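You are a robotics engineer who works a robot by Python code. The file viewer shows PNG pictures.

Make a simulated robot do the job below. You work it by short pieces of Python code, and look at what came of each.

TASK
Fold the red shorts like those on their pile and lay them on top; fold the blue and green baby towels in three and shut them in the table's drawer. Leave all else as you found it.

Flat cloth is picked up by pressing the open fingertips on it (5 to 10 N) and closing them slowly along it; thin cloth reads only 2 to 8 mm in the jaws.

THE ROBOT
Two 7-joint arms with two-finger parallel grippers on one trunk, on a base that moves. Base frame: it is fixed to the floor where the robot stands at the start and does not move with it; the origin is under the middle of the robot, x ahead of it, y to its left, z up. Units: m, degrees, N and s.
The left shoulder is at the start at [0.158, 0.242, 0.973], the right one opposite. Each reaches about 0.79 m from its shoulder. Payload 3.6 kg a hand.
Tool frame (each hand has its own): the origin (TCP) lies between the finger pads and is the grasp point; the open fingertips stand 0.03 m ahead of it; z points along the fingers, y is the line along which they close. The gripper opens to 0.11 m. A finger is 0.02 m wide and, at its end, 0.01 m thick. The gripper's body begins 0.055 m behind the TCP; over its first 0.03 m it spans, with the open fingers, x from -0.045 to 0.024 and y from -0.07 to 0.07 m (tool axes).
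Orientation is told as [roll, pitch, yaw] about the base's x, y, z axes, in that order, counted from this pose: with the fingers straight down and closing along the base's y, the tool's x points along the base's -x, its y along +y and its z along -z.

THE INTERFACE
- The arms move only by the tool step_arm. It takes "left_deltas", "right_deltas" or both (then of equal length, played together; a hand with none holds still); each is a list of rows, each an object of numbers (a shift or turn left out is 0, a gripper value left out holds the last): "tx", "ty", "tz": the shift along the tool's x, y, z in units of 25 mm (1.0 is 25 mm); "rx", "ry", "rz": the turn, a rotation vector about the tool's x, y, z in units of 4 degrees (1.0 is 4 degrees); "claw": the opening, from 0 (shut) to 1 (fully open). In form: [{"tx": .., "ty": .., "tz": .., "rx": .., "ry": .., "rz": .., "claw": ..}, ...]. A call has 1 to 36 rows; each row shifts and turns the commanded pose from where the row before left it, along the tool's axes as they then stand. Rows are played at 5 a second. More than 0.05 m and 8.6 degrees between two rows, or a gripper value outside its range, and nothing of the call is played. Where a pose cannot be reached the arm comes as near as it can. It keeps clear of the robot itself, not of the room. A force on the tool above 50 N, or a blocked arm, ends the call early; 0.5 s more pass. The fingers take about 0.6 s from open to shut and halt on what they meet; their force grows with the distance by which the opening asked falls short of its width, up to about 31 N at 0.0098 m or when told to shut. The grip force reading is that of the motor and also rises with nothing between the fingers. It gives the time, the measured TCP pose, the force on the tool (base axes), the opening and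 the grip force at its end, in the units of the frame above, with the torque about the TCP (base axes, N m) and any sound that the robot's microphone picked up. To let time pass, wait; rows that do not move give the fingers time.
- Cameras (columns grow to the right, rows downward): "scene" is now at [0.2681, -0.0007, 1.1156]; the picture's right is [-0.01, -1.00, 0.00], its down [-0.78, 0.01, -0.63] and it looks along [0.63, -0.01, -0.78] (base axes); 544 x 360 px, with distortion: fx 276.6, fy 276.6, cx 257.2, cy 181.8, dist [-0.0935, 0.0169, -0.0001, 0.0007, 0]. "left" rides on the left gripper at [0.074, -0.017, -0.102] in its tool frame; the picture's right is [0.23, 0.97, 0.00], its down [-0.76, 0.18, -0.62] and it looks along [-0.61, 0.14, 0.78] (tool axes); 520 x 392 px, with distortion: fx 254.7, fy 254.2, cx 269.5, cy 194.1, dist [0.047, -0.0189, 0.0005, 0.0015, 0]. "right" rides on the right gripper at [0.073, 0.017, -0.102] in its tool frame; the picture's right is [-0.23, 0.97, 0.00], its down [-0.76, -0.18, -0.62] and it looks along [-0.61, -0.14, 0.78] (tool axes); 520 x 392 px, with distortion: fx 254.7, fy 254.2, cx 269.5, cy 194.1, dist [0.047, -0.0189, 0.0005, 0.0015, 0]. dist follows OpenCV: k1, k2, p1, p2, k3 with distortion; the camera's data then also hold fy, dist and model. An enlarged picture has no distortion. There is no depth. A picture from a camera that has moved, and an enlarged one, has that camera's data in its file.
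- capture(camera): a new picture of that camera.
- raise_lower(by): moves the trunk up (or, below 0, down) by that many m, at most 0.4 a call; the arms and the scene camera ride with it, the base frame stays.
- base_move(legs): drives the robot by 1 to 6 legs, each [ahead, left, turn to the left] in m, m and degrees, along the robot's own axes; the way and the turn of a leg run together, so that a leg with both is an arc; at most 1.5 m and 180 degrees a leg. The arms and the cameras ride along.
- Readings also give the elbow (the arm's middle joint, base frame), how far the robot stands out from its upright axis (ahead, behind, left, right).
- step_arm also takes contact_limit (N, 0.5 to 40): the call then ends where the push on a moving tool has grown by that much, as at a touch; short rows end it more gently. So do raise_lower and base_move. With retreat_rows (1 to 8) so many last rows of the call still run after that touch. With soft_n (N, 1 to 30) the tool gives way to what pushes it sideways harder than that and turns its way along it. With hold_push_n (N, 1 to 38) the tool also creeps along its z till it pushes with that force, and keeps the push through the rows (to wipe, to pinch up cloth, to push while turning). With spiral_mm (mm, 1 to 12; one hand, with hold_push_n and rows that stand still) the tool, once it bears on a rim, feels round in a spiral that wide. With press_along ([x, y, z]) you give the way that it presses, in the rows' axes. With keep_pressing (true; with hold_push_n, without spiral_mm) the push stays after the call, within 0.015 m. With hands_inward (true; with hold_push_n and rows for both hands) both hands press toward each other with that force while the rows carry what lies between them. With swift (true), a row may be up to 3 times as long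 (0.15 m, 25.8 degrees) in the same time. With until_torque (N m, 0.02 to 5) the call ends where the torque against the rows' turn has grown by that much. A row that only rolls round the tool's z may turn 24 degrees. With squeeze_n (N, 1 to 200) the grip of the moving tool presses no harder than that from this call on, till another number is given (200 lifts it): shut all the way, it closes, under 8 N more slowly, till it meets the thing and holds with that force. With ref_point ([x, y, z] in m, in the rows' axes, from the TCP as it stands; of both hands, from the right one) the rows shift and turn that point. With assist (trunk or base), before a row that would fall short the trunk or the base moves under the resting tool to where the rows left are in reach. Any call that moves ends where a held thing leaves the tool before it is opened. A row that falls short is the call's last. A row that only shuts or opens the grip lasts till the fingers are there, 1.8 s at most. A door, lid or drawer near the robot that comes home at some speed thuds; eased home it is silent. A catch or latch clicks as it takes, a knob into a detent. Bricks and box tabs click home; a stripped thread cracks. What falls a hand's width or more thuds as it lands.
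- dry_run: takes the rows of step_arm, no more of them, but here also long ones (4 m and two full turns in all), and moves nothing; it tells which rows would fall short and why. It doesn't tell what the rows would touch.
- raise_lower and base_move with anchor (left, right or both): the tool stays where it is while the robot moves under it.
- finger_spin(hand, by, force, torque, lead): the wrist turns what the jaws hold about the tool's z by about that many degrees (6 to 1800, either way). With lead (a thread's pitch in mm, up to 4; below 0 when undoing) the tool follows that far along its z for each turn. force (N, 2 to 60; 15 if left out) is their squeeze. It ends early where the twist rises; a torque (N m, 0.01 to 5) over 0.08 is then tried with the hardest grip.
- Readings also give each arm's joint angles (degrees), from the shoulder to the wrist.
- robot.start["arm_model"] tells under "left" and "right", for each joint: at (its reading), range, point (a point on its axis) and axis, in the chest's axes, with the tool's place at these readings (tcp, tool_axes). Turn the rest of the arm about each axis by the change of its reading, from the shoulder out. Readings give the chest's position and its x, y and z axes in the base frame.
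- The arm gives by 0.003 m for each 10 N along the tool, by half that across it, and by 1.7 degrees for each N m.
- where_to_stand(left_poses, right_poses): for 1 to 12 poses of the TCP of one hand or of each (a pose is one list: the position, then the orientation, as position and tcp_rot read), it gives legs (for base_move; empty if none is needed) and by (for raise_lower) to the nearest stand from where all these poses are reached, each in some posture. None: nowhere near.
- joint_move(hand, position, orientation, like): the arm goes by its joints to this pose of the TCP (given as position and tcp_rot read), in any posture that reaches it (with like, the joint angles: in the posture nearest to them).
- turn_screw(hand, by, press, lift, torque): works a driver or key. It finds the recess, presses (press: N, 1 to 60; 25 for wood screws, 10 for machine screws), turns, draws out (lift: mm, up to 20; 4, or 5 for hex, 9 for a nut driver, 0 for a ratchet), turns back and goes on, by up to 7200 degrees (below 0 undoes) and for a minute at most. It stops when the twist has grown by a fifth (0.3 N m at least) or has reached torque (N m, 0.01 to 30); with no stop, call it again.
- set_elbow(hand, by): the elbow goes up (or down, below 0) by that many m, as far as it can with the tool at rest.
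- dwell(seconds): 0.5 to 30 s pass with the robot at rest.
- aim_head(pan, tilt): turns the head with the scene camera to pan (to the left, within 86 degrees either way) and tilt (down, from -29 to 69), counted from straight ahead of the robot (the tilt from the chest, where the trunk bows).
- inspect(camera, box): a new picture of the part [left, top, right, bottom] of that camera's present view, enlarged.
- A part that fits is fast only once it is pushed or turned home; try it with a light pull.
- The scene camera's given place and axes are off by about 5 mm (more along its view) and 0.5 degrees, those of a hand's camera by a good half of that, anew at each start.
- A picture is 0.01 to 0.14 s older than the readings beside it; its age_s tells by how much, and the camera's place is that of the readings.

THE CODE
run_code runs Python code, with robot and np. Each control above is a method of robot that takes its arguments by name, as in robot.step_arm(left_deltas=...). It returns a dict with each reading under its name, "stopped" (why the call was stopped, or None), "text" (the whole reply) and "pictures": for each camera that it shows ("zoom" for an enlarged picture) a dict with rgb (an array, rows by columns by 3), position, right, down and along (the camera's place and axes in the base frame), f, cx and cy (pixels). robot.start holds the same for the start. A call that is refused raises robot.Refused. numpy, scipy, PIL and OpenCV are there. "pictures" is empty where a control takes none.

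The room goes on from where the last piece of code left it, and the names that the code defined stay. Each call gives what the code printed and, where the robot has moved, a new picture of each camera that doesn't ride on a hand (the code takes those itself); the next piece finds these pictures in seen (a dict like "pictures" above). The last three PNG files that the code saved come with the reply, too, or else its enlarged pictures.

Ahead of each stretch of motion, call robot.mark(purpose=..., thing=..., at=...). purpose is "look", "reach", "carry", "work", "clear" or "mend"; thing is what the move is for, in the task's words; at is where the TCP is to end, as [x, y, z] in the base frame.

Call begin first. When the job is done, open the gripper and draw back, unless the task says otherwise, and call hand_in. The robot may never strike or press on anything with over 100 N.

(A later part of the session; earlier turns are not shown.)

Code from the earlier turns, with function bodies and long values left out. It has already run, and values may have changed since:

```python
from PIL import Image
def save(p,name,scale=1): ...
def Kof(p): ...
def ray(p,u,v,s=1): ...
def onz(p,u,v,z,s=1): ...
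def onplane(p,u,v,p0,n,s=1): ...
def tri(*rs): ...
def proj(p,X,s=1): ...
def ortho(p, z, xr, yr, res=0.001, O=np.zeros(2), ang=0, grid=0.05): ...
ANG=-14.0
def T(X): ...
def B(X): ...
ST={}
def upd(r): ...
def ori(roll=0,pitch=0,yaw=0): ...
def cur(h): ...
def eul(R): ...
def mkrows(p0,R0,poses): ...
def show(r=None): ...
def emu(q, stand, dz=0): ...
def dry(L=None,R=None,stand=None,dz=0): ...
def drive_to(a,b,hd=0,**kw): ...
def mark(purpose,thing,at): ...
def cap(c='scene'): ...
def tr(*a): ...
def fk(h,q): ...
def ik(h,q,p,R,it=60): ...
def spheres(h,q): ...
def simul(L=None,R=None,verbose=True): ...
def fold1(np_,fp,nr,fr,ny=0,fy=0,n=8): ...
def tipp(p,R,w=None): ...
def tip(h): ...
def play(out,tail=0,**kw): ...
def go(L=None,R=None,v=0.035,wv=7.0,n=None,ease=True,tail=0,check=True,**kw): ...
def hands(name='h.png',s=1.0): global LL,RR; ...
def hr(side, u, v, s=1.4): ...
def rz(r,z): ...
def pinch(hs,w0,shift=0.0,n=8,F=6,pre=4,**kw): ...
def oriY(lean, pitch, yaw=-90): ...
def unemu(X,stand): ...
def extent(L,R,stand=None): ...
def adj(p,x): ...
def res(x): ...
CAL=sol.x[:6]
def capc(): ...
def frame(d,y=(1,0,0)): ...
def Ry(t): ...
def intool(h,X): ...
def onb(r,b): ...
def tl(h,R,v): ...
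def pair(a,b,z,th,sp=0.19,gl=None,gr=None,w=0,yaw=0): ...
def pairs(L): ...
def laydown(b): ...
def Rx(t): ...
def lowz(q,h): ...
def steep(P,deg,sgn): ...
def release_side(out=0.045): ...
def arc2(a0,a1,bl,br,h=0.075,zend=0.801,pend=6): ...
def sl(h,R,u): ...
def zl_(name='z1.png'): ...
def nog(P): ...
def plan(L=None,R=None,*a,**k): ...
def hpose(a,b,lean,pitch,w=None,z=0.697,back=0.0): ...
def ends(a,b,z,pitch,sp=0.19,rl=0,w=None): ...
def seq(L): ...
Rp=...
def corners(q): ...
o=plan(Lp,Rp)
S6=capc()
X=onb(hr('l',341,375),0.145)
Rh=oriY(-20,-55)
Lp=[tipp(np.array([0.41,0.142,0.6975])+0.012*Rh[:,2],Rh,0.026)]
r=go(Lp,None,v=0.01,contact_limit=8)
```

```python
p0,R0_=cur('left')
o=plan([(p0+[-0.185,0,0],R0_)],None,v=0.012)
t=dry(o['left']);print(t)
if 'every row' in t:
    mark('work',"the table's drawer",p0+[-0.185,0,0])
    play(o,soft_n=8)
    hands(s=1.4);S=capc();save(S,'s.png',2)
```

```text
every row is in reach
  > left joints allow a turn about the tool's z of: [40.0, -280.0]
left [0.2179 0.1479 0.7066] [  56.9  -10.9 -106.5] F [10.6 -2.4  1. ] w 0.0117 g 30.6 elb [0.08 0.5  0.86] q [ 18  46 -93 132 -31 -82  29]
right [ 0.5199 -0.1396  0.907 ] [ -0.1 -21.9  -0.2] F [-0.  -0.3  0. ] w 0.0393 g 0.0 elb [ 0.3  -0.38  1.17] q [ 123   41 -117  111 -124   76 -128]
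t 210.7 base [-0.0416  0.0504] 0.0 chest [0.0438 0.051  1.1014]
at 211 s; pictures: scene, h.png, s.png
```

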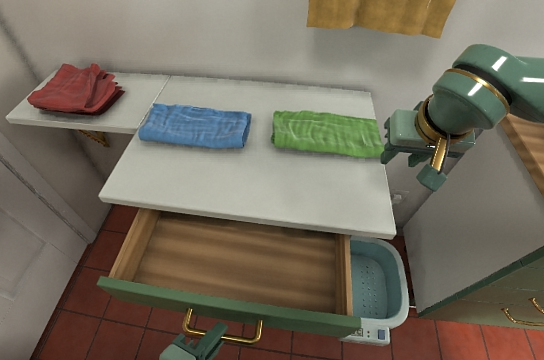

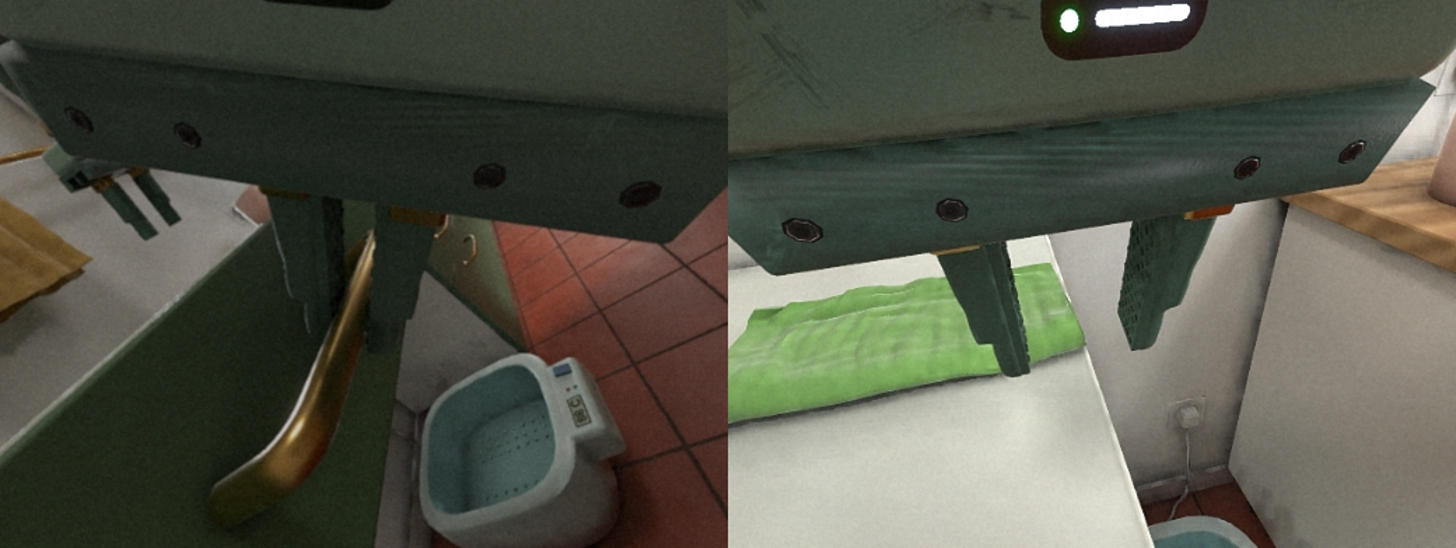

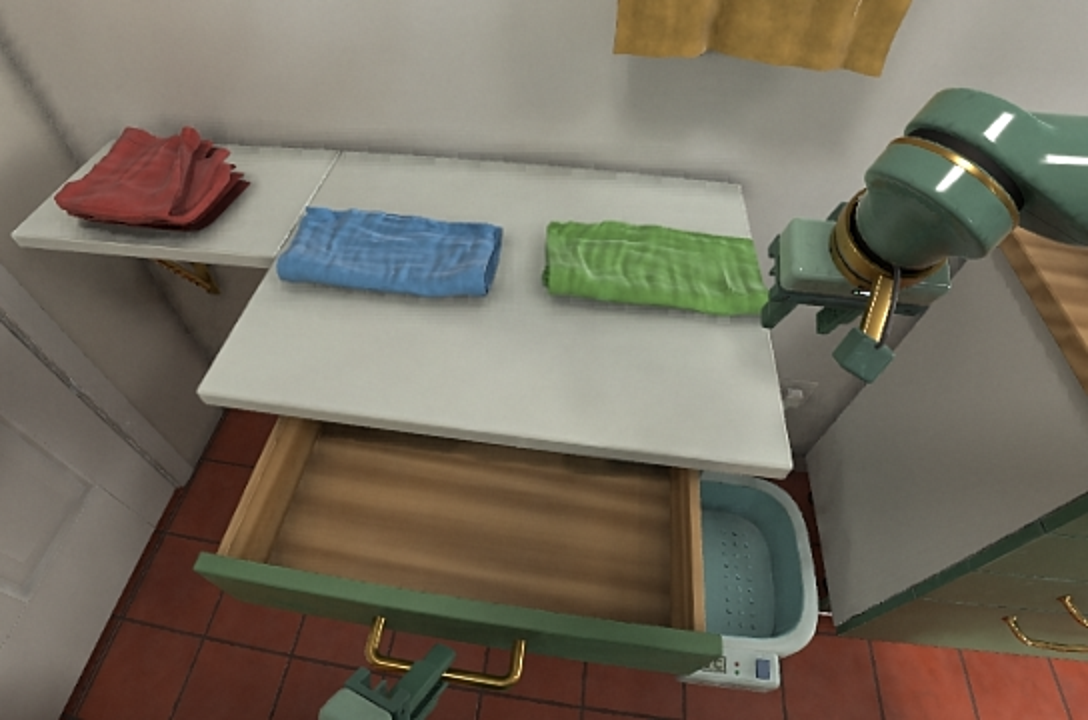

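```python
print([T(onz(S,u,v,0.752,2)) for u,v in[(194,568),(201,553),(722,635),(721,657),(240,557),(692,630),(290,418),(690,472)]])
print([T(onz(S,u,v,0.66,2)) for u,v in[(322,424),(267,560),(671,480),(671,626)]])
oG=ori(0,-22,0)
t0=tip('left');Rh=cur('left')[1]
Lp=[tipp(t0-0.028*Rh[:,2]+[0,0,0.003],Rh,0.03),tipp([0.21,0.155,0.745],oriY(-20,-28),0.03),tipp([0.26,0.15,0.805],oriY(-15,-2,-85),0.035),tipp([0.43,0.11,0.85],oriY(-8,-10,-45),0.04),tipp([0.655,0.082,0.835],oG,0.04)]
Rp=[tipp(tip('right')+(np.array([0.655,-0.137,0.84])-tip('right'))*u,oG,0.04) for u in(0.02,0.06,0.15,0.45,1.0)]
o=plan(Lp,Rp)
def boxd(c,lo,hi): return np.linalg.norm(np.maximum(np.maximum(np.array(lo)-c,c-np.array(hi)),0))
print('front clearance',min(boxd(c,[0.26,-0.1,0.64],[0.283,0.37,0.755]) for q in o['left'][2:] for c in corners(q)))
print(dry(o['left'][::2],o['right'][::2]))
```

```text
[array([0.266 , 0.3659, 0.752 ]), array([0.28  , 0.3658, 0.752 ]), array([ 0.2798, -0.0935,  0.752 ]), array([ 0.2625, -0.0917,  0.752 ]), array([0.283, 0.328, 0.752]), array([ 0.2809, -0.0687,  0.752 ]), array([0.4308, 0.3383, 0.752 ]), array([ 0.428 , -0.0721,  0.752 ])]
[array([0.4798, 0.3475, 0.66  ]), array([0.3082, 0.3481, 0.66  ]), array([ 0.4654, -0.0753,  0.66  ]), array([ 0.3049, -0.0729,  0.66  ])]
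front clearance 0.02013158343474114
left hand would fall short: row 2, 3, 4, 5, 6, 7, 8, 9, 10, 11, 12, 13 (row 2: the arm would meet the robot's body; short by 0.018 m and 5.0 degrees; another posture of the arm reaches the last pose; with assist the robot looks for a place from which the rows are in reach)
at 211 s; pictures: scene
```

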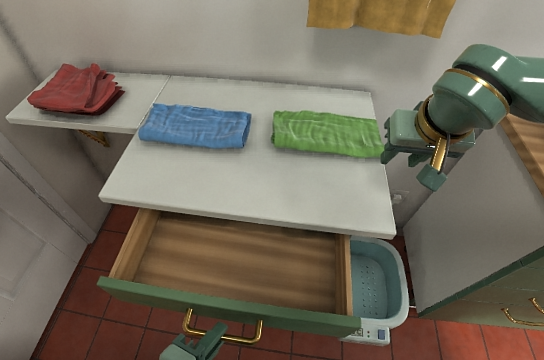

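```python
cands=[]
for l1,p1,l2,p2,l3,p3 in[(-28,-45,-35,-20,-25,0),(-30,-50,-40,-25,-30,5),(-25,-40,-30,-10,-20,10)]:
    R1=oriY(l1,p1);bar=np.array([0.2315,0.142,0.6975])
    Lp=[tipp(bar-0.014*R1[:,2]+[0,0.005,0.002],R1,0.028),tipp([0.222,0.17,0.755],oriY(l2,p2),0.03),tipp([0.27,0.18,0.805],oriY(l3,p3),0.035),tipp([0.44,0.13,0.85],oriY(-10,-5,-50),0.04),tipp([0.655,0.082,0.835],oG,0.04)]
    o=plan(Lp,Rp);n=len(o['left'])
    print(n,'front clearance',min(boxd(c,[0.26,-0.1,0.64],[0.283,0.37,0.755]) for q in o['left'][1:] for c in corners(q)))
    t=dry(o['left'],o['right']) if n<=36 else dry(o['left'][::2],o['right'][::2]);print(t[:200]);cands.append((Lp,t))
```

```text
27 front clearance 0.008704903165190889
left hand would fall short: row 5, 6, 7, 8, 9, 10, 11, 12, 13, 14, 15, 16, 17, 18, 19, 20, 21, 22, 23, 24, 25, 26, 27 (row 5: joint 4 at its end (1 is at the shoulder); short by 0.009 m and 4.0 degree
29 front clearance 0.00973198350111885
left hand would fall short: row 6, 7, 8, 9, 10, 11, 12, 13, 14, 15, 16, 17, 18, 19, 20, 21, 22, 24, 25, 26, 27, 28, 29 (row 6: joint 4 at its end (1 is at the shoulder); short by 0.013 m and 5.0 degre
28 front clearance 0.006465592358247896
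left hand would fall short: row 5, 6, 7, 8, 9, 10, 11, 12, 13, 14, 15, 16, 17, 18, 19, 20, 21, 22, 23, 24, 25, 26, 27, 28 (row 5: joint 4 at its end (1 is at the shoulder); short by 0.01 m and 5.0 deg
at 211 s; pictures: scene
```

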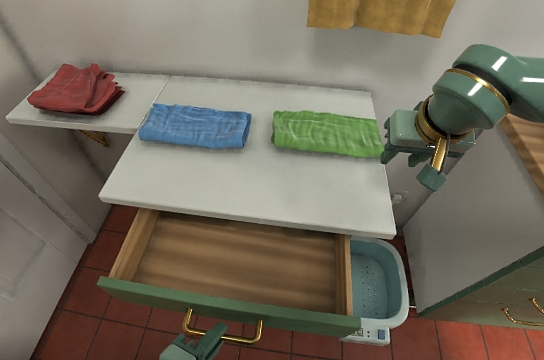

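```python
sh=fk('left',ST['left_joint angles'])[2][1]
for (l1,p1),(t2,l2,p2),(t3,l3,p3),(t4,l4,p4) in[((-32,-50),([0.222,0.15,0.745],-52,-20),([0.27,0.14,0.785],-52,8),([0.42,0.11,0.82],-25,5)),
      ((-30,-45),([0.222,0.13,0.75],-45,-10),([0.28,0.10,0.785],-40,12),([0.42,0.08,0.82],-15,5)),
      ((-22,-45),([0.222,0.10,0.755],-20,-12),([0.29,0.07,0.785],-12,8),([0.42,0.07,0.82],-5,0))]:
    R1=oriY(l1,p1)
    Lp=[tipp(bar-0.014*R1[:,2]+[0,0,0.002],R1,0.028),tipp(t2,oriY(l2,p2),0.028),tipp(t3,oriY(l3,p3),0.03),tipp(t4,oriY(l4,p4,-60),0.04),tipp([0.655,0.082,0.835],oG,0.04)]
    o=plan(Lp,Rp);n=len(o['left'])
    print(n,'front',round(min(boxd(c,[0.262,-0.1,0.64],[0.283,0.37,0.753]) for q in o['left'][1:] for c in corners(q)),3),'table',round(min(boxd(c,[0.428,-0.16,0.75],[0.88,0.44,0.785]) for q in o['left'] for c in corners(q)),3),'dmin',round(min(np.linalg.norm(q[0]-0.19*q[1][:,2]-sh) for q in o['left']),3))
    t=dry(o['left'],o['right']) if n<=36 else dry(o['left'][::2],o['right'][::2]);print(t[:200]);cands.append((Lp,t))
```

```text
31 front 0.004 table 0.023 dmin 0.247
every row is in reach
30 front 0.005 table 0.027 dmin 0.228
left hand would fall short: row 6, 7, 8, 9, 10, 11, 12, 13, 14, 15, 16, 17, 18, 19, 20, 21, 22, 23, 24, 26, 28, 29, 30 (row 6: joint 4 at its end (1 is at the shoulder); short by 0.006 m and 4.0 degre
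28 front 0.011 table 0.03 dmin 0.208
left hand would fall short: row 3, 4, 5, 6, 7, 8, 9, 10, 11, 12, 13, 14, 15, 16, 17, 18, 19, 20, 21, 22, 23, 24, 25, 26, 27, 28 (row 3: the arm would meet the robot's body; short by 0.006 m and 3.0 de
at 211 s; pictures: scene
```

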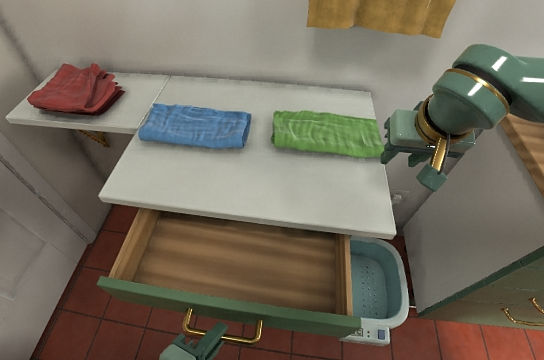

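```python
def corners(q,h='left',w=0.03):
    p,R=q[0],q[1];cy=-0.017 if h=='left' else 0.017
    return np.array([p+R@[x,y,z] for x in(-0.045,0.024) for y in(-0.07,0,0.07) for z in(-0.055,-0.085)]+[p+R@[x,y,0.03] for x in(-.01,.01) for y in(-w/2-.01,w/2+.01)]+[p+R@[x,cy+y,z] for x in(0.06,0.1) for y in(-0.02,0.02) for z in(-0.09,-0.13)])
R1=oriY(-32,-50)
Lp=[tipp(bar-0.015*R1[:,2]+[0,0,0.002],R1,0.026),tipp([0.218,0.15,0.748],oriY(-54,-24),0.024),tipp([0.265,0.14,0.792],oriY(-55,4),0.024),tipp([0.42,0.11,0.83],oriY(-27,5,-62),0.036),tipp([0.655,0.082,0.835],oG,0.04)]
o=plan(Lp,Rp,v=0.03)
print('front',round(min(boxd(c,[0.262,-0.1,0.64],[0.283,0.37,0.753]) for q in o['left'][1:] for c in corners(q,w=0.026)),3),'table',round(min(boxd(c,[0.428,-0.16,0.75],[0.88,0.44,0.785]) for q in o['left'] for c in corners(q)),3),len(o['left']))
t=dry(o['left'],o['right']) if len(o['left'])<=36 else dry(o['left'][::2],o['right'][::2]);print(t[:200])
if 'every row' in t:
    mark('clear',"the table's drawer",[0.26,0.16,0.81])
    show(robot.step_arm(left_deltas=[dict(claw=0.18),dict(claw=0.24)]))
    mark('reach','the green baby towel',Lp[-1][0])
    go(Lp,Rp,v=0.03)
    hands(s=1.4);S=capc();save(S,'s.png',2)
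    o1=ortho(LL,0.795,(0.58,0.78),(0.0,0.16),res=0.0003,ang=ANG,grid=0.01);o2=ortho(RR,0.795,(0.58,0.78),(-0.22,-0.06),res=0.0003,ang=ANG,grid=0.01)
    Image.fromarray(np.hstack([np.array(o1),np.array(o2)])).save('o1.png')
```

```text
front 0.014 table 0.034 31
every row is in reach
  > left joints allow a turn about the tool's z of: [250.0, -280.0]
left [0.2176 0.1483 0.7071] [  56.9  -11.  -106.5] F [0.2 0.8 1. ] w 0.0267 g 0.1 elb [0.08 0.5  0.86] q [ 18  46 -93 132 -31 -82  29]
right [ 0.519  -0.1393  0.9072] [ -0.1 -22.   -0.2] F [ 0.1 -0.3  0. ] w 0.0393 g 0.0 elb [ 0.3  -0.38  1.17] q [ 123   41 -117  111 -124   76 -128]
t 212.1 base [-0.0416  0.0504] 0.0 chest [0.0425 0.0513 1.1015]
  > left joints allow a turn about the tool's z of: [250.0, -100.0]
  > right joints allow a turn about the tool's z of: [340.0, -20.0]
left [0.6387 0.0815 0.8592] [ -0.  -21.5  -0.4] F [-0.3  0.5  0.5] w 0.04 g 0.1 elb [0.37 0.27 1.13] q [ 113    1 -123   58  115  -65   76]
right [ 0.6442 -0.1374  0.8683] [  0.1 -21.9   0.2] F [-0.1 -0.2 -0.2] w 0.0393 g 0.1 elb [ 0.35 -0.31  1.12] q [ 111   27 -114   74 -113   68 -148]
t 220.1 base [-0.0416  0.0504] 0.0 chest [0.0428 0.0514 1.1013]
at 220 s; pictures: scene, h.png, s.png, o1.png
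```

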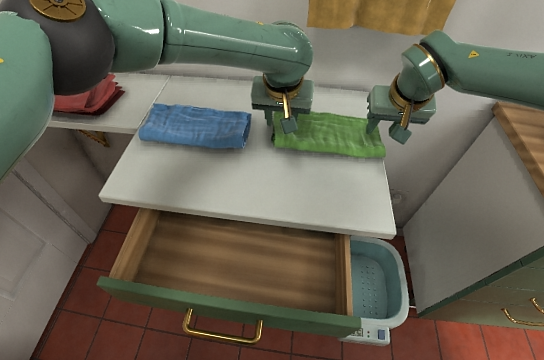

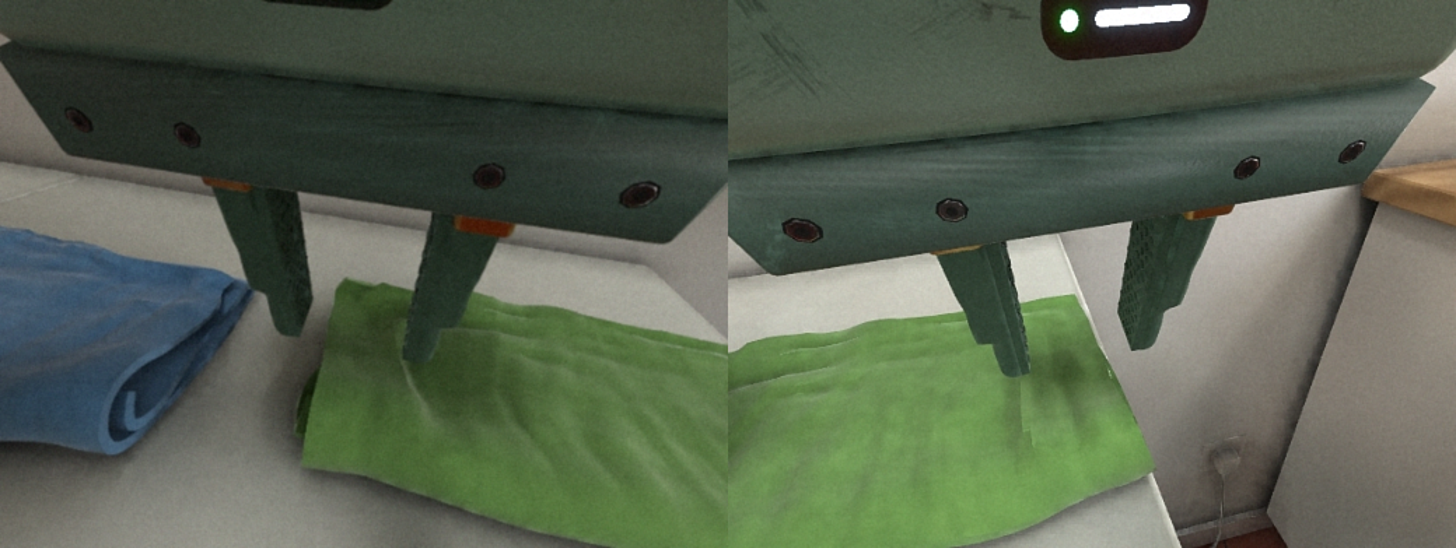

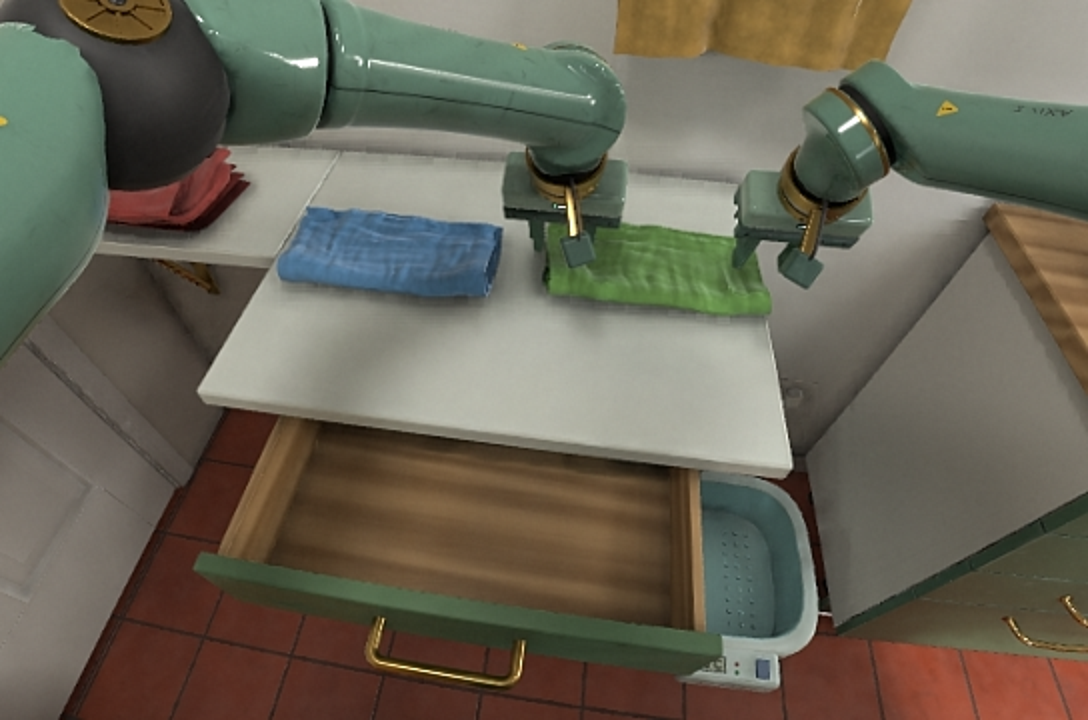

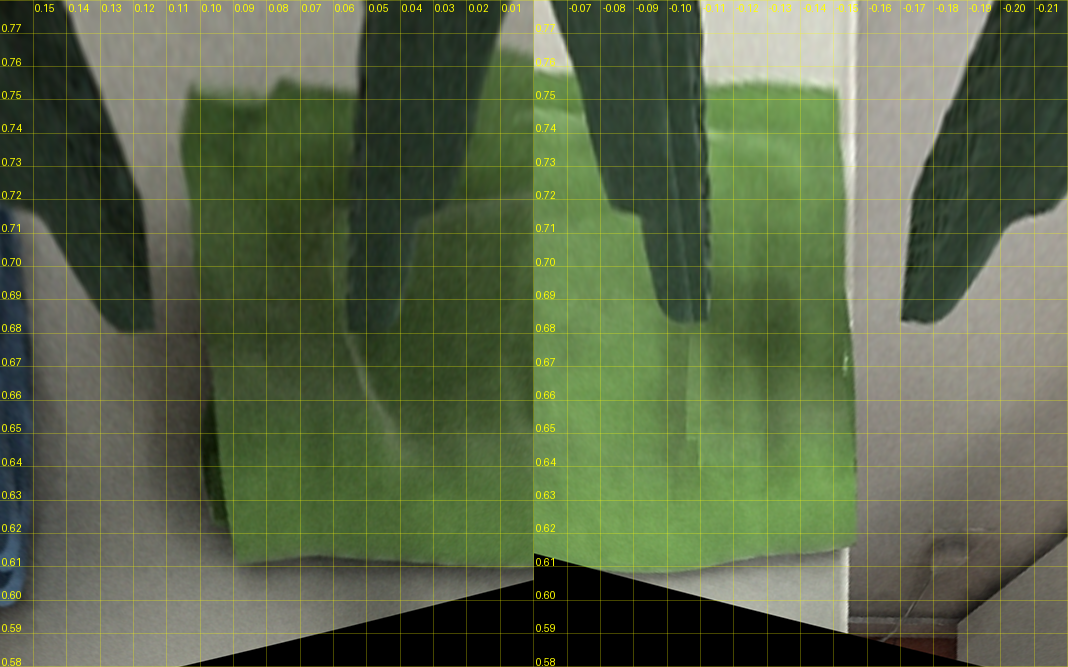

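```python
mark('reach','the green baby towel',[0.674,0.08,0.815])
oGL=ori(-3,-22,0)
go([tipp([0.678,0.081,0.815],oGL,0.046),tipp([0.685,0.080,0.795],oGL,0.046)],[tipp([0.678,-0.128,0.82],oG,0.046),tipp([0.685,-0.127,0.80],oG,0.046)],v=0.014)
hands('h0.png',1.4)
mark('work','the green baby towel',[0.674,0.062,0.815])
pinch(['left','right'],0.046,dict(left=-0.018,right=0.018),n=10,F=8,pre=5)
print(tip('left'),tip('right'))
hands(s=1.4)
```

```text
> left joints allow a turn about the tool's z of: [230.0, -120.0]
  > right joints allow a turn about the tool's z of: [340.0, -20.0]
left [0.6734 0.0811 0.8241] [ -2.9 -22.1   0.3] F [-0.1  0.8  0.9] w 0.0452 g 0.0 elb [0.37 0.25 1.08] q [ 103   -4 -119   39  115  -63   63]
right [ 0.6732 -0.1267  0.8292] [  0.3 -22.2   0.1] F [-1.4 -0.9  4. ] w 0.0461 g 0.1 elb [ 0.36 -0.27  1.09] q [ 104   20 -112   59 -111   64 -153]
t 221.8 base [-0.0416  0.0504] 0.0 chest [0.0423 0.0514 1.1015]
  > left joints allow a turn about the tool's z of: [230.0, -120.0]
  > right joints allow a turn about the tool's z of: [340.0, -20.0]
left [0.6775 0.0642 0.8195] [ -3.2 -22.5   0.5] F [-0.8  2.6  7.9] w 0.0094 g 29.4 elb [0.36 0.22 1.06] q [ 100   -9 -117   29  116  -64   59]
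right [ 0.6749 -0.1098  0.8292] [ -0.1 -22.3  -0.4] F [-0.1 -3.   8.2] w 0.0118 g 29.6 elb [ 0.37 -0.26  1.09] q [ 104   17 -112   57 -111   65 -152]
t 225.3 base [-0.0416  0.0504] 0.0 chest [0.0414 0.0512 1.1017]
[0.689  0.0626 0.7918] [ 0.6863 -0.1099  0.8014]
at 225 s; pictures: scene, h0.png, h.png
```

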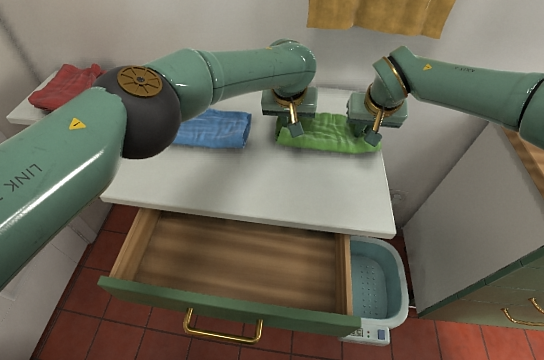

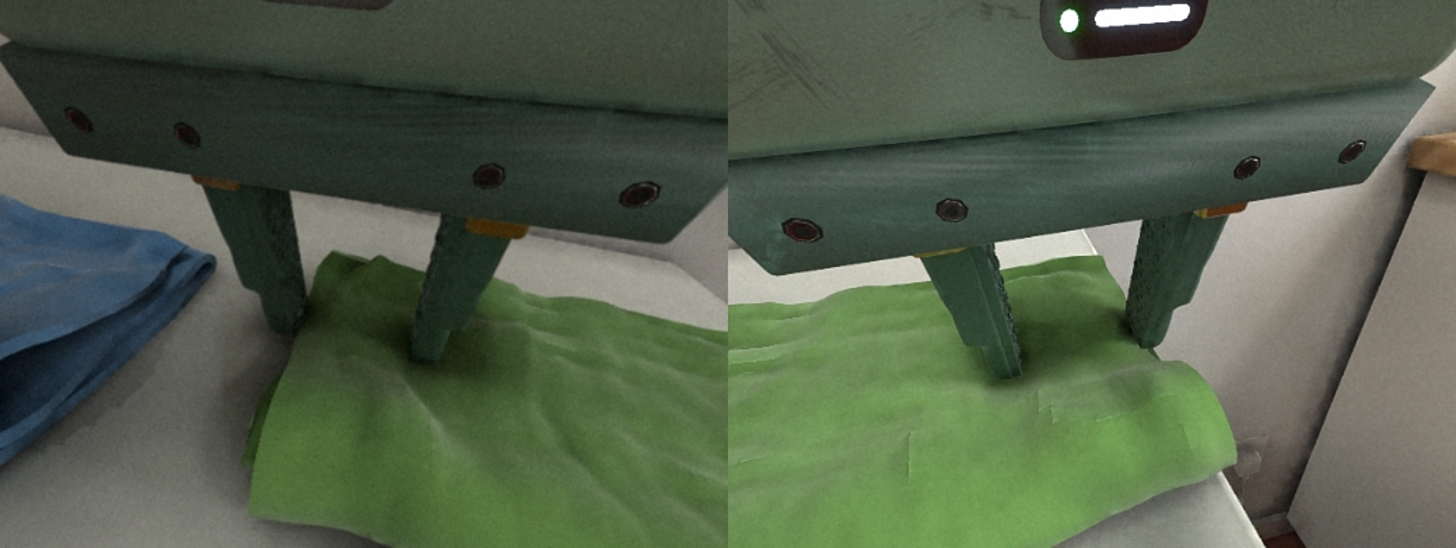

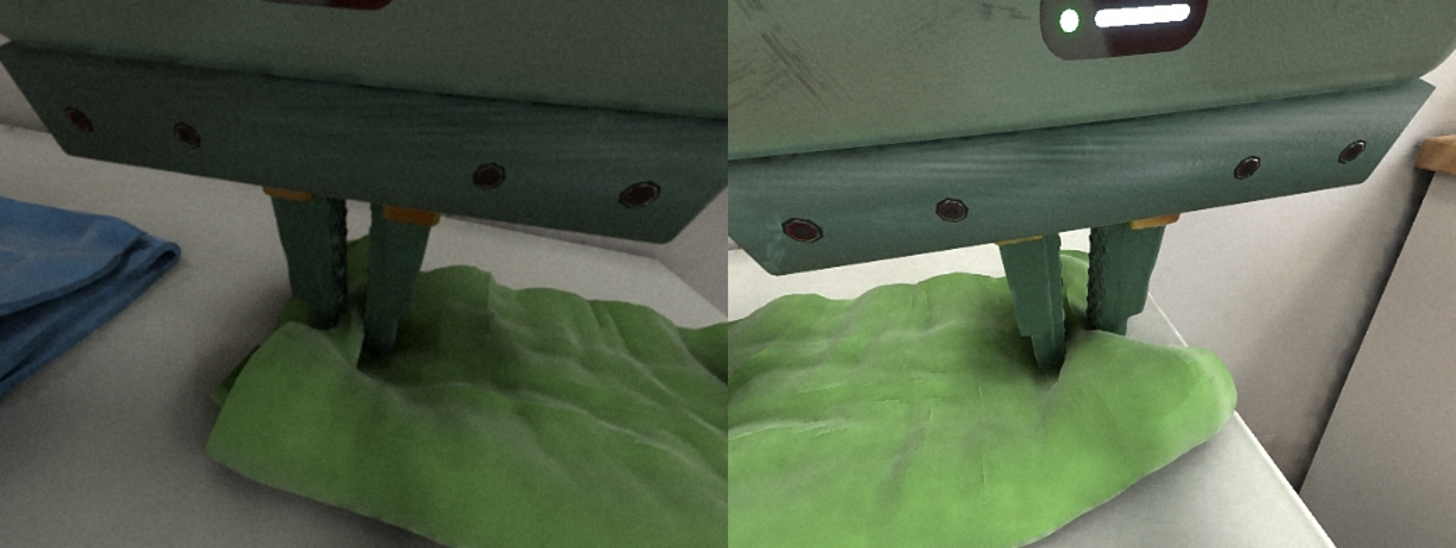

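```python
def ends2(a,b,z,pitch,sp,dz=0.006): return tipp([a,b+sp/2,z],ori(-3,pitch,0),0),tipp([a,b-sp/2,z+dz],ori(0,pitch,0),0)
def seq2(L): P=[ends2(*x) for x in L];return [p[0] for p in P],[p[1] for p in P]
spG=0.172
Lp,Rp=seq2([(0.675,-0.02,0.835,-20,spG),(0.56,0.04,0.865,-14,spG)])
mark('carry','the green baby towel',Lp[-1][0])
go(Lp,Rp,v=0.02)
hands(s=1.4);S=capc();save(S,'s.png',2)
```

```text
> left joints allow a turn about the tool's z of: [270.0, -100.0]
  > right joints allow a turn about the tool's z of: [330.0, -40.0]
left [0.553  0.1264 0.8913] [ -2.8 -13.7  -0.2] F [0.  0.  0.7] w 0.0088 g 28.2 elb [0.36 0.36 1.18] q [ 122   17 -120   88  116  -69   86]
right [ 0.5524 -0.0463  0.8954] [  0.  -13.9   0.3] F [-0.6 -0.2 -0.4] w 0.0113 g 28.1 elb [ 0.36 -0.28  1.16] q [ 118   22 -113   90 -112   79 -135]
t 228.3 base [-0.0416  0.0504] 0.0 chest [0.043  0.0512 1.1015]
at 229 s; pictures: scene, h.png, s.png
```

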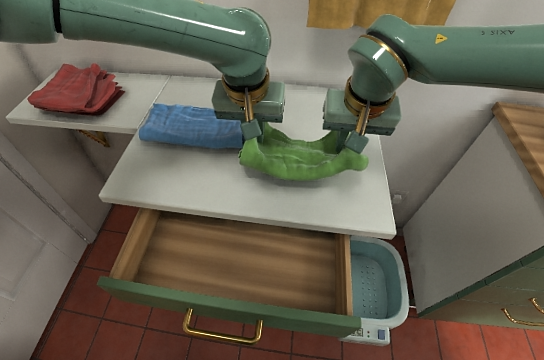

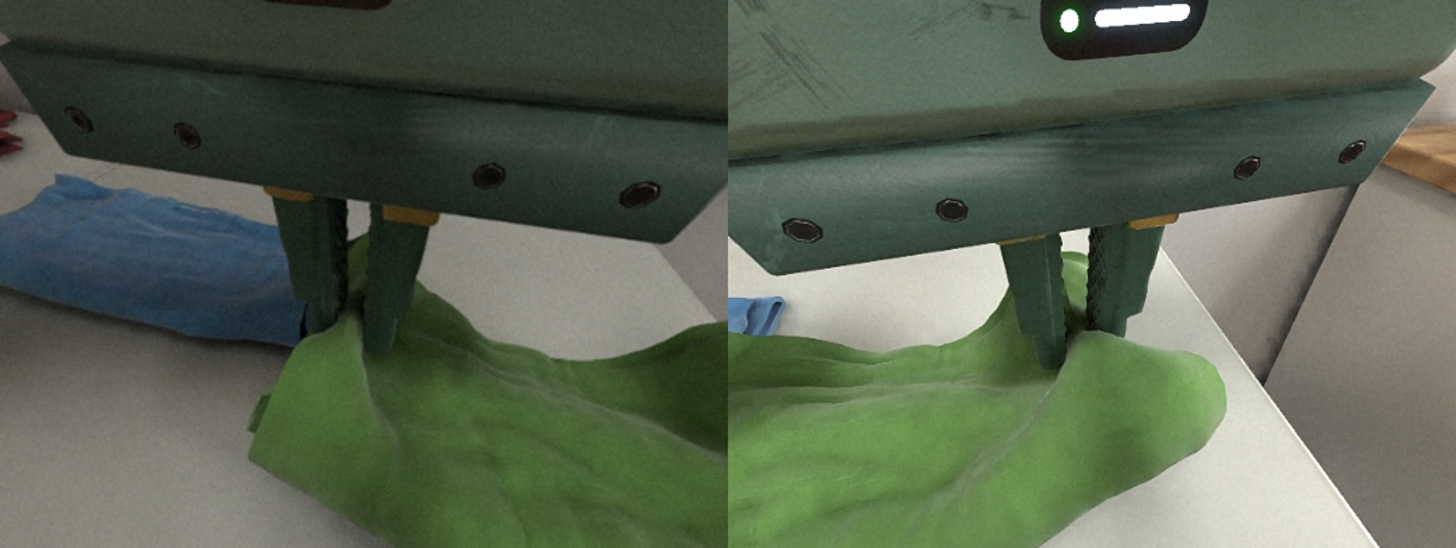

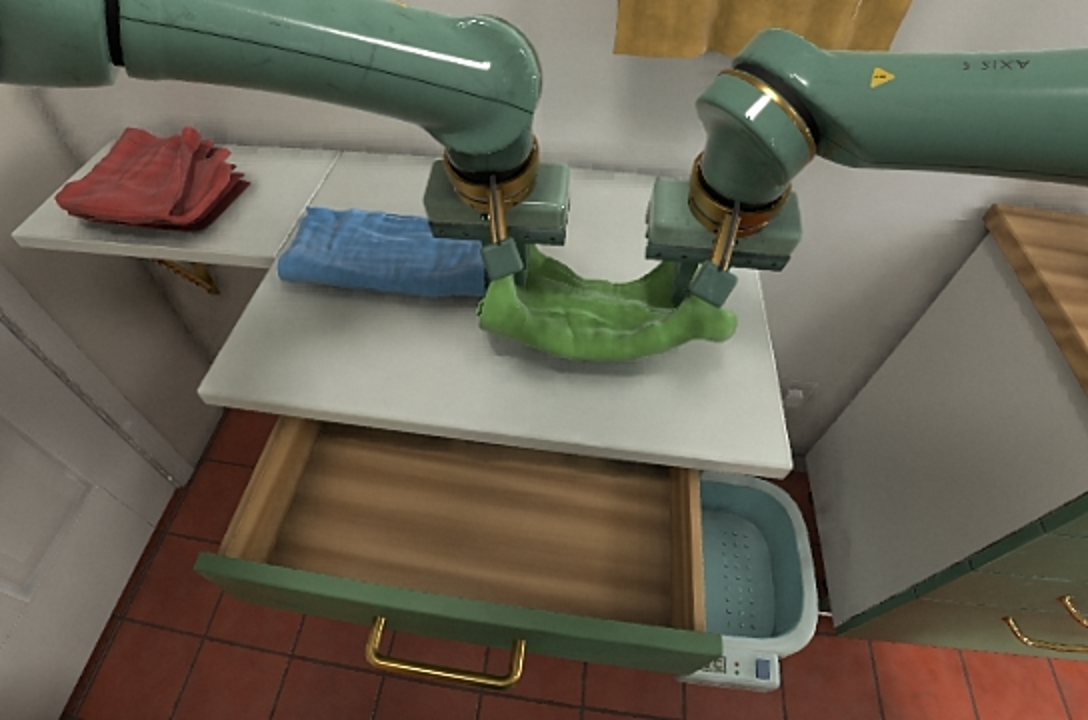

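```python
Lp,Rp=seq2([(0.41,0.12,0.855,-6,spG),(0.362,0.137,0.80,-5,spG),(0.366,0.137,0.715,-5,spG)])
Lq,Rq=seq2([(0.37,0.137,0.655,-5,spG,0.003)])
print(dry(Lp+Lq,Rp+Rq));simul(Lp+Lq,Rp+Rq)
mark('carry','the green baby towel',[0.367,0.223,0.70])
r=go(Lp,Rp,v=0.022)
hands(s=1.4);S=capc();save(S,'s.png',2)
```

```text
every row is in reach
0 [np.float64(0.0), np.float64(0.0)] gap 0.014 (24, 26) amax 0.45 0.44 [ 131   37 -127  124  111  -68   99] [ 118   14 -109  109 -112   85 -112]
1 [np.float64(0.0), np.float64(0.0)] gap 0.014 (24, 26) amax 0.40 0.43 [ 126   40 -133  132   96  -64  108] [ 112   10 -112  114 -119   82  -99]
2 [np.float64(0.0), np.float64(0.0)] gap 0.014 (24, 26) amax 0.40 0.43 [ 111   36 -135  124   80  -60  111] [ 102    7 -119  107 -127   76  -96]
3 [np.float64(0.0), np.float64(0.0)] gap 0.014 (24, 26) amax 0.41 0.42 [ 102   34 -135  115   72  -56  111] [  94    5 -123   99 -131   71  -96]
  > left joints allow a turn about the tool's z of: [280.0, -60.0]
  > right joints allow a turn about the tool's z of: [300.0, -90.0]
left [0.3634 0.2252 0.7446] [-3.1 -4.9 -0. ] F [-0.1  0.2  0.5] w 0.0088 g 27.7 elb [0.31 0.48 1.08] q [ 104   41 -126  124   82  -68  110]
right [0.3635 0.0508 0.751 ] [-0.  -4.8  0.4] F [-0.1  0.2 -0.3] w 0.0113 g 28.0 elb [ 0.37 -0.2   1.08] q [ 102    7 -119  107 -127   76  -97]
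t 232.8 base [-0.0416  0.0504] 0.0 chest [0.0432 0.0515 1.1006]
at 233 s; pictures: scene, h.png, s.png
```

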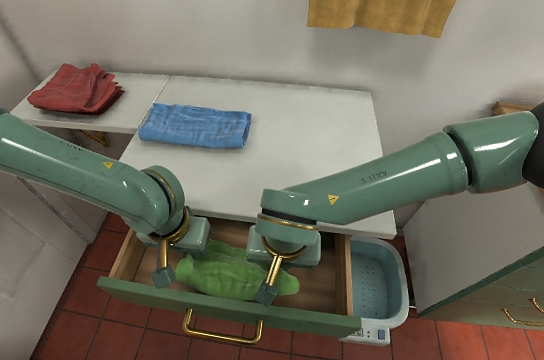

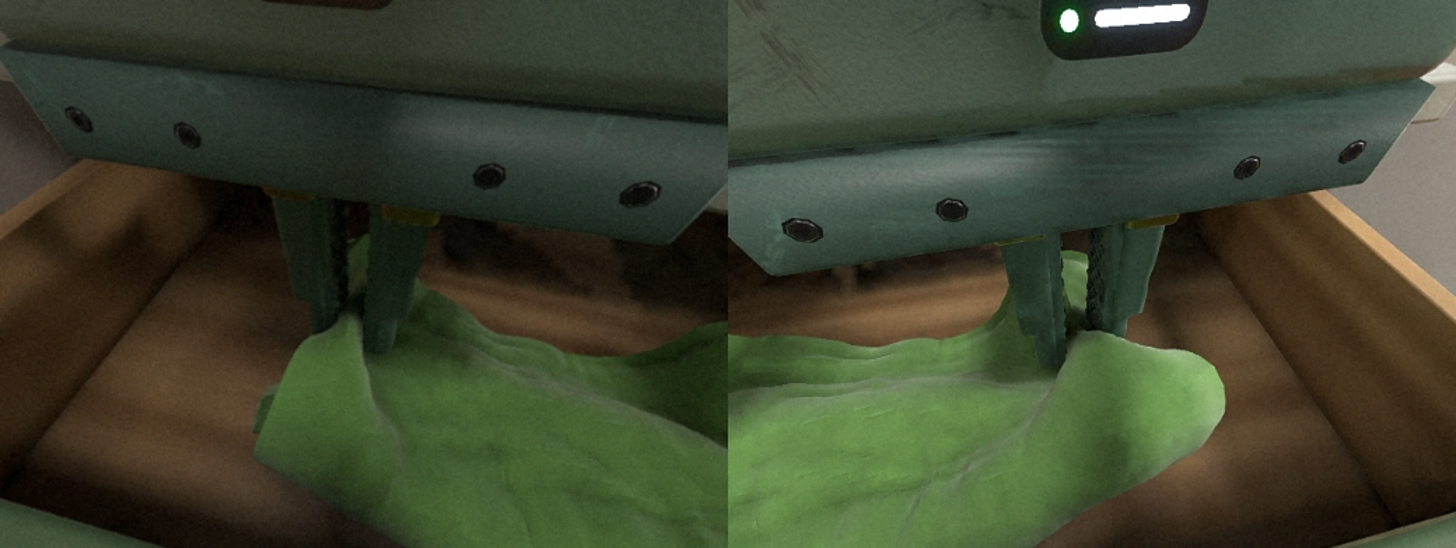

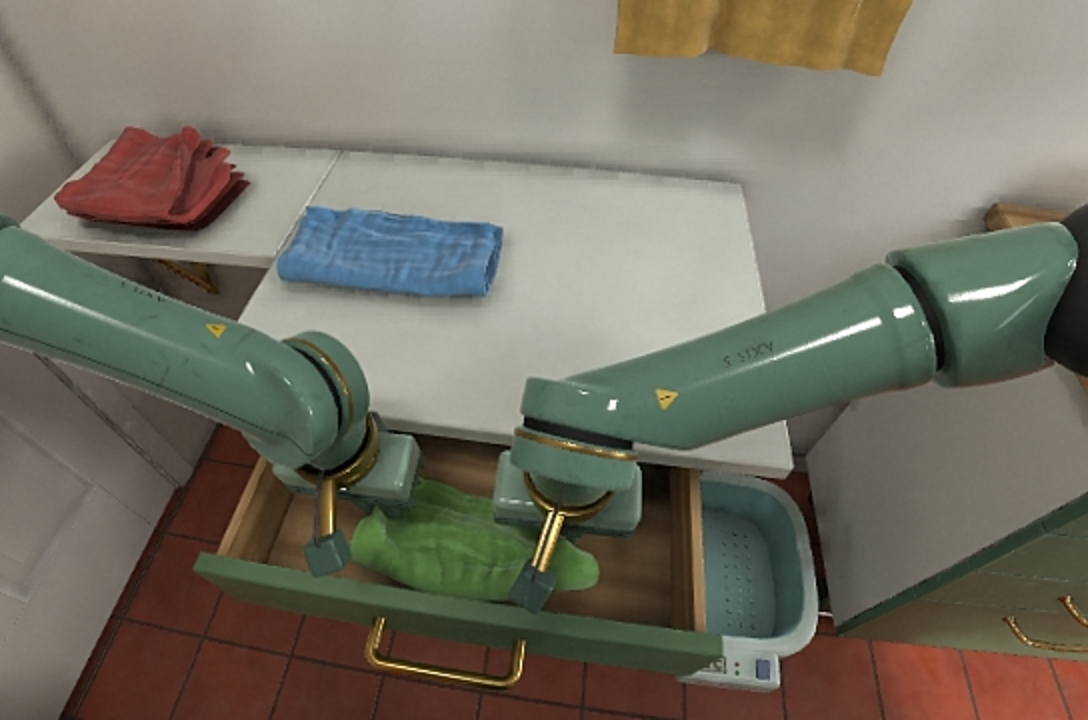

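```python
print(onb(hr('r',1400,525),-0.066),onb(hr('r',1250,320),-0.066),onb(hr('l',30,450),0.337),onb(hr('l',160,290),0.337))
Lq,Rq=seq2([(0.371,0.137,0.655,-5,spG,0.005)])
r=go(Lq,Rq,v=0.006,ease=False,contact_limit=2.5)
print(tip('left'),tip('right'))
hands(s=1.4)
```

```text
[ 0.2802 -0.066   0.6613] [ 0.3911 -0.066   0.6576] [0.3029 0.337  0.6777] [0.3904 0.337  0.6773]
STOPPED: stopped in row 9 (right hand): the force on the tool changed by as much as was asked; the commanded pose now lies on the row's line, as far along as the tool got
  > left joints allow a turn about the tool's z of: [290.0, -60.0]
  > right joints allow a turn about the tool's z of: [290.0, -90.0]
  > stopped in row 9 (right hand): the force on the tool changed by as much as was asked; the commanded pose now lies on the row's line, as far along as the tool got
left [0.3675 0.2247 0.7051] [-3.1 -4.9 -0. ] F [-0.1  0.1  0.8] w 0.0088 g 28.2 elb [0.31 0.47 1.06] q [  98   40 -126  119   76  -65  108]
right [0.3666 0.051  0.7117] [ 0.  -5.3 -0.2] F [-0.2 -0.1  0.1] w 0.0113 g 27.8 elb [ 0.37 -0.2   1.05] q [  98    6 -121  102 -130   73  -95]
t 235.3 base [-0.0416  0.0504] 0.0 chest [0.0431 0.0515 1.1005]
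[0.37   0.223  0.6753] [0.3693 0.051  0.6818]
at 235 s; pictures: scene, h.png
```

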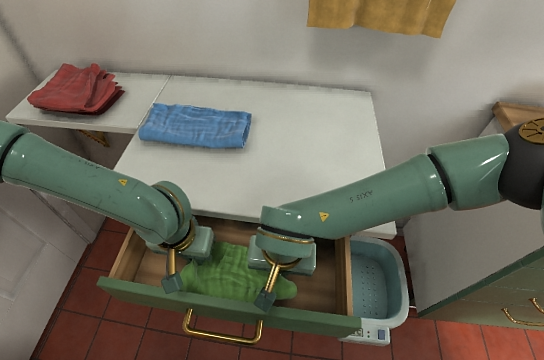

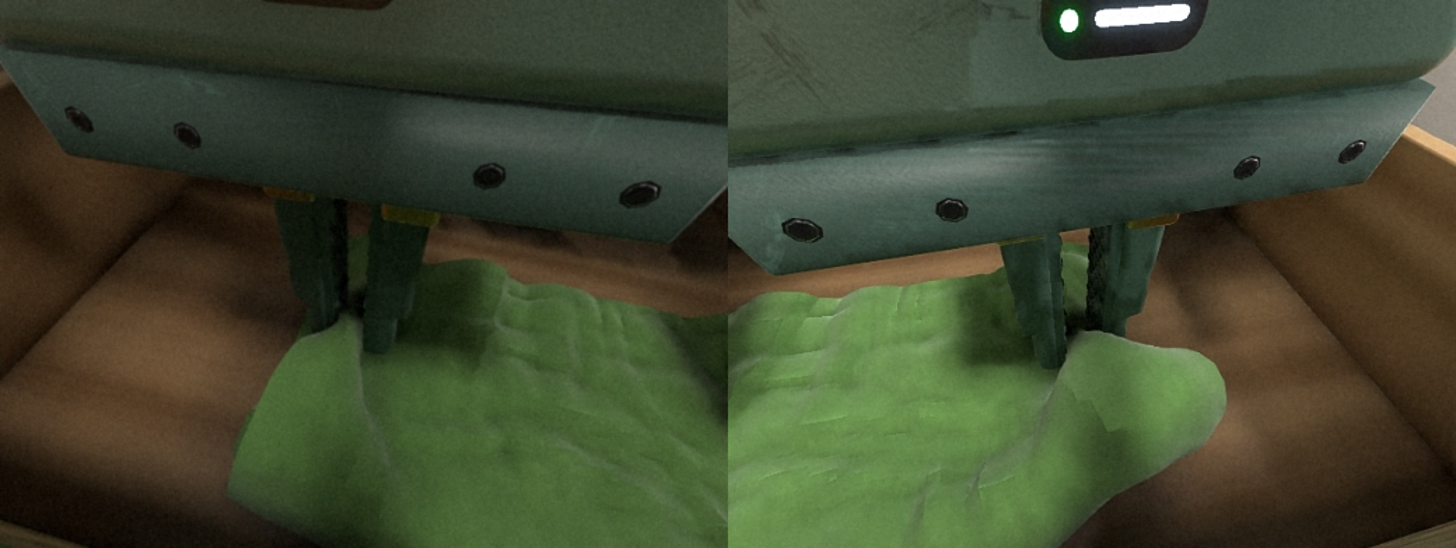

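```python
mark('clear','the green baby towel',[0.36,0.27,0.87])
def unpinch(w0=0.01,w1=0.05,n=5):
    rl=[dict(ty=0.02/n/0.025,tz=-0.0004/0.025,claw=(w0+(w1-w0)*(i+1)/n)/0.11) for i in range(n)]+[dict(tx=0.0)]
    rr=[dict(d,ty=-d.get('ty',0)) for d in rl]
    show(robot.step_arm(left_deltas=rl,right_deltas=rr))
unpinch()
tL,tR=tip('left'),tip('right')
go([tipp(tL+[-0.004,0.004,0.045],ori(-3,-5,0),0.05),tipp([0.37,0.27,0.82],ori(-3,0,0),0.046),tipp([0.46,0.28,0.865],ori(-3,-8,0),0.046)],
   [tipp(tR+[-0.004,-0.004,0.045],ori(0,-5,0),0.05),tipp([0.37,0.0,0.82],ori(0,0,0),0.046),tipp([0.46,0.0,0.865],ori(0,-8,0),0.046)],v=0.03)
S=capc();save(S,'s.png',2)
Z=adj(robot.inspect(camera='scene',box=[130,200,350,330])['pictures']['zoom'],CAL);save(Z,'z1.png',2)
```

```text
> left joints allow a turn about the tool's z of: [280.0, -70.0]
  > right joints allow a turn about the tool's z of: [290.0, -90.0]
left [0.3669 0.2447 0.7066] [-3.1 -4.8 -0. ] F [-0.2  0.3  0.2] w 0.0499 g 0.0 elb [0.3  0.49 1.05] q [  97   44 -125  119   76  -66  105]
right [0.3662 0.0312 0.7135] [ 0.  -5.3 -0.2] F [-0.2  0.  -0.3] w 0.0503 g 0.1 elb [ 0.37 -0.21  1.05] q [  99    9 -122  105 -131   72  -95]
t 236.9 base [-0.0416  0.0504] 0.0 chest [0.043  0.0514 1.1015]
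  > left joints allow a turn about the tool's z of: [270.0, -90.0]
  > right joints allow a turn about the tool's z of: [320.0, -50.0]
left [0.4557 0.2805 0.8941] [-2.8 -8.2 -0.1] F [-0.1  0.1  0.4] w 0.0469 g 0.1 elb [0.27 0.52 1.16] q [ 124   51 -118  116  113  -80   86]
right [ 0.4569 -0.0008  0.8938] [ 0.  -7.7  0. ] F [-0.  -0.2 -0.2] w 0.0473 g 0.1 elb [ 0.36 -0.26  1.17] q [ 121   19 -113  104 -109   82 -120]
t 239.5 base [-0.0416  0.0504] 0.0 chest [0.0434 0.0513 1.101 ]
at 239 s; pictures: scene, s.png, z1.png
```

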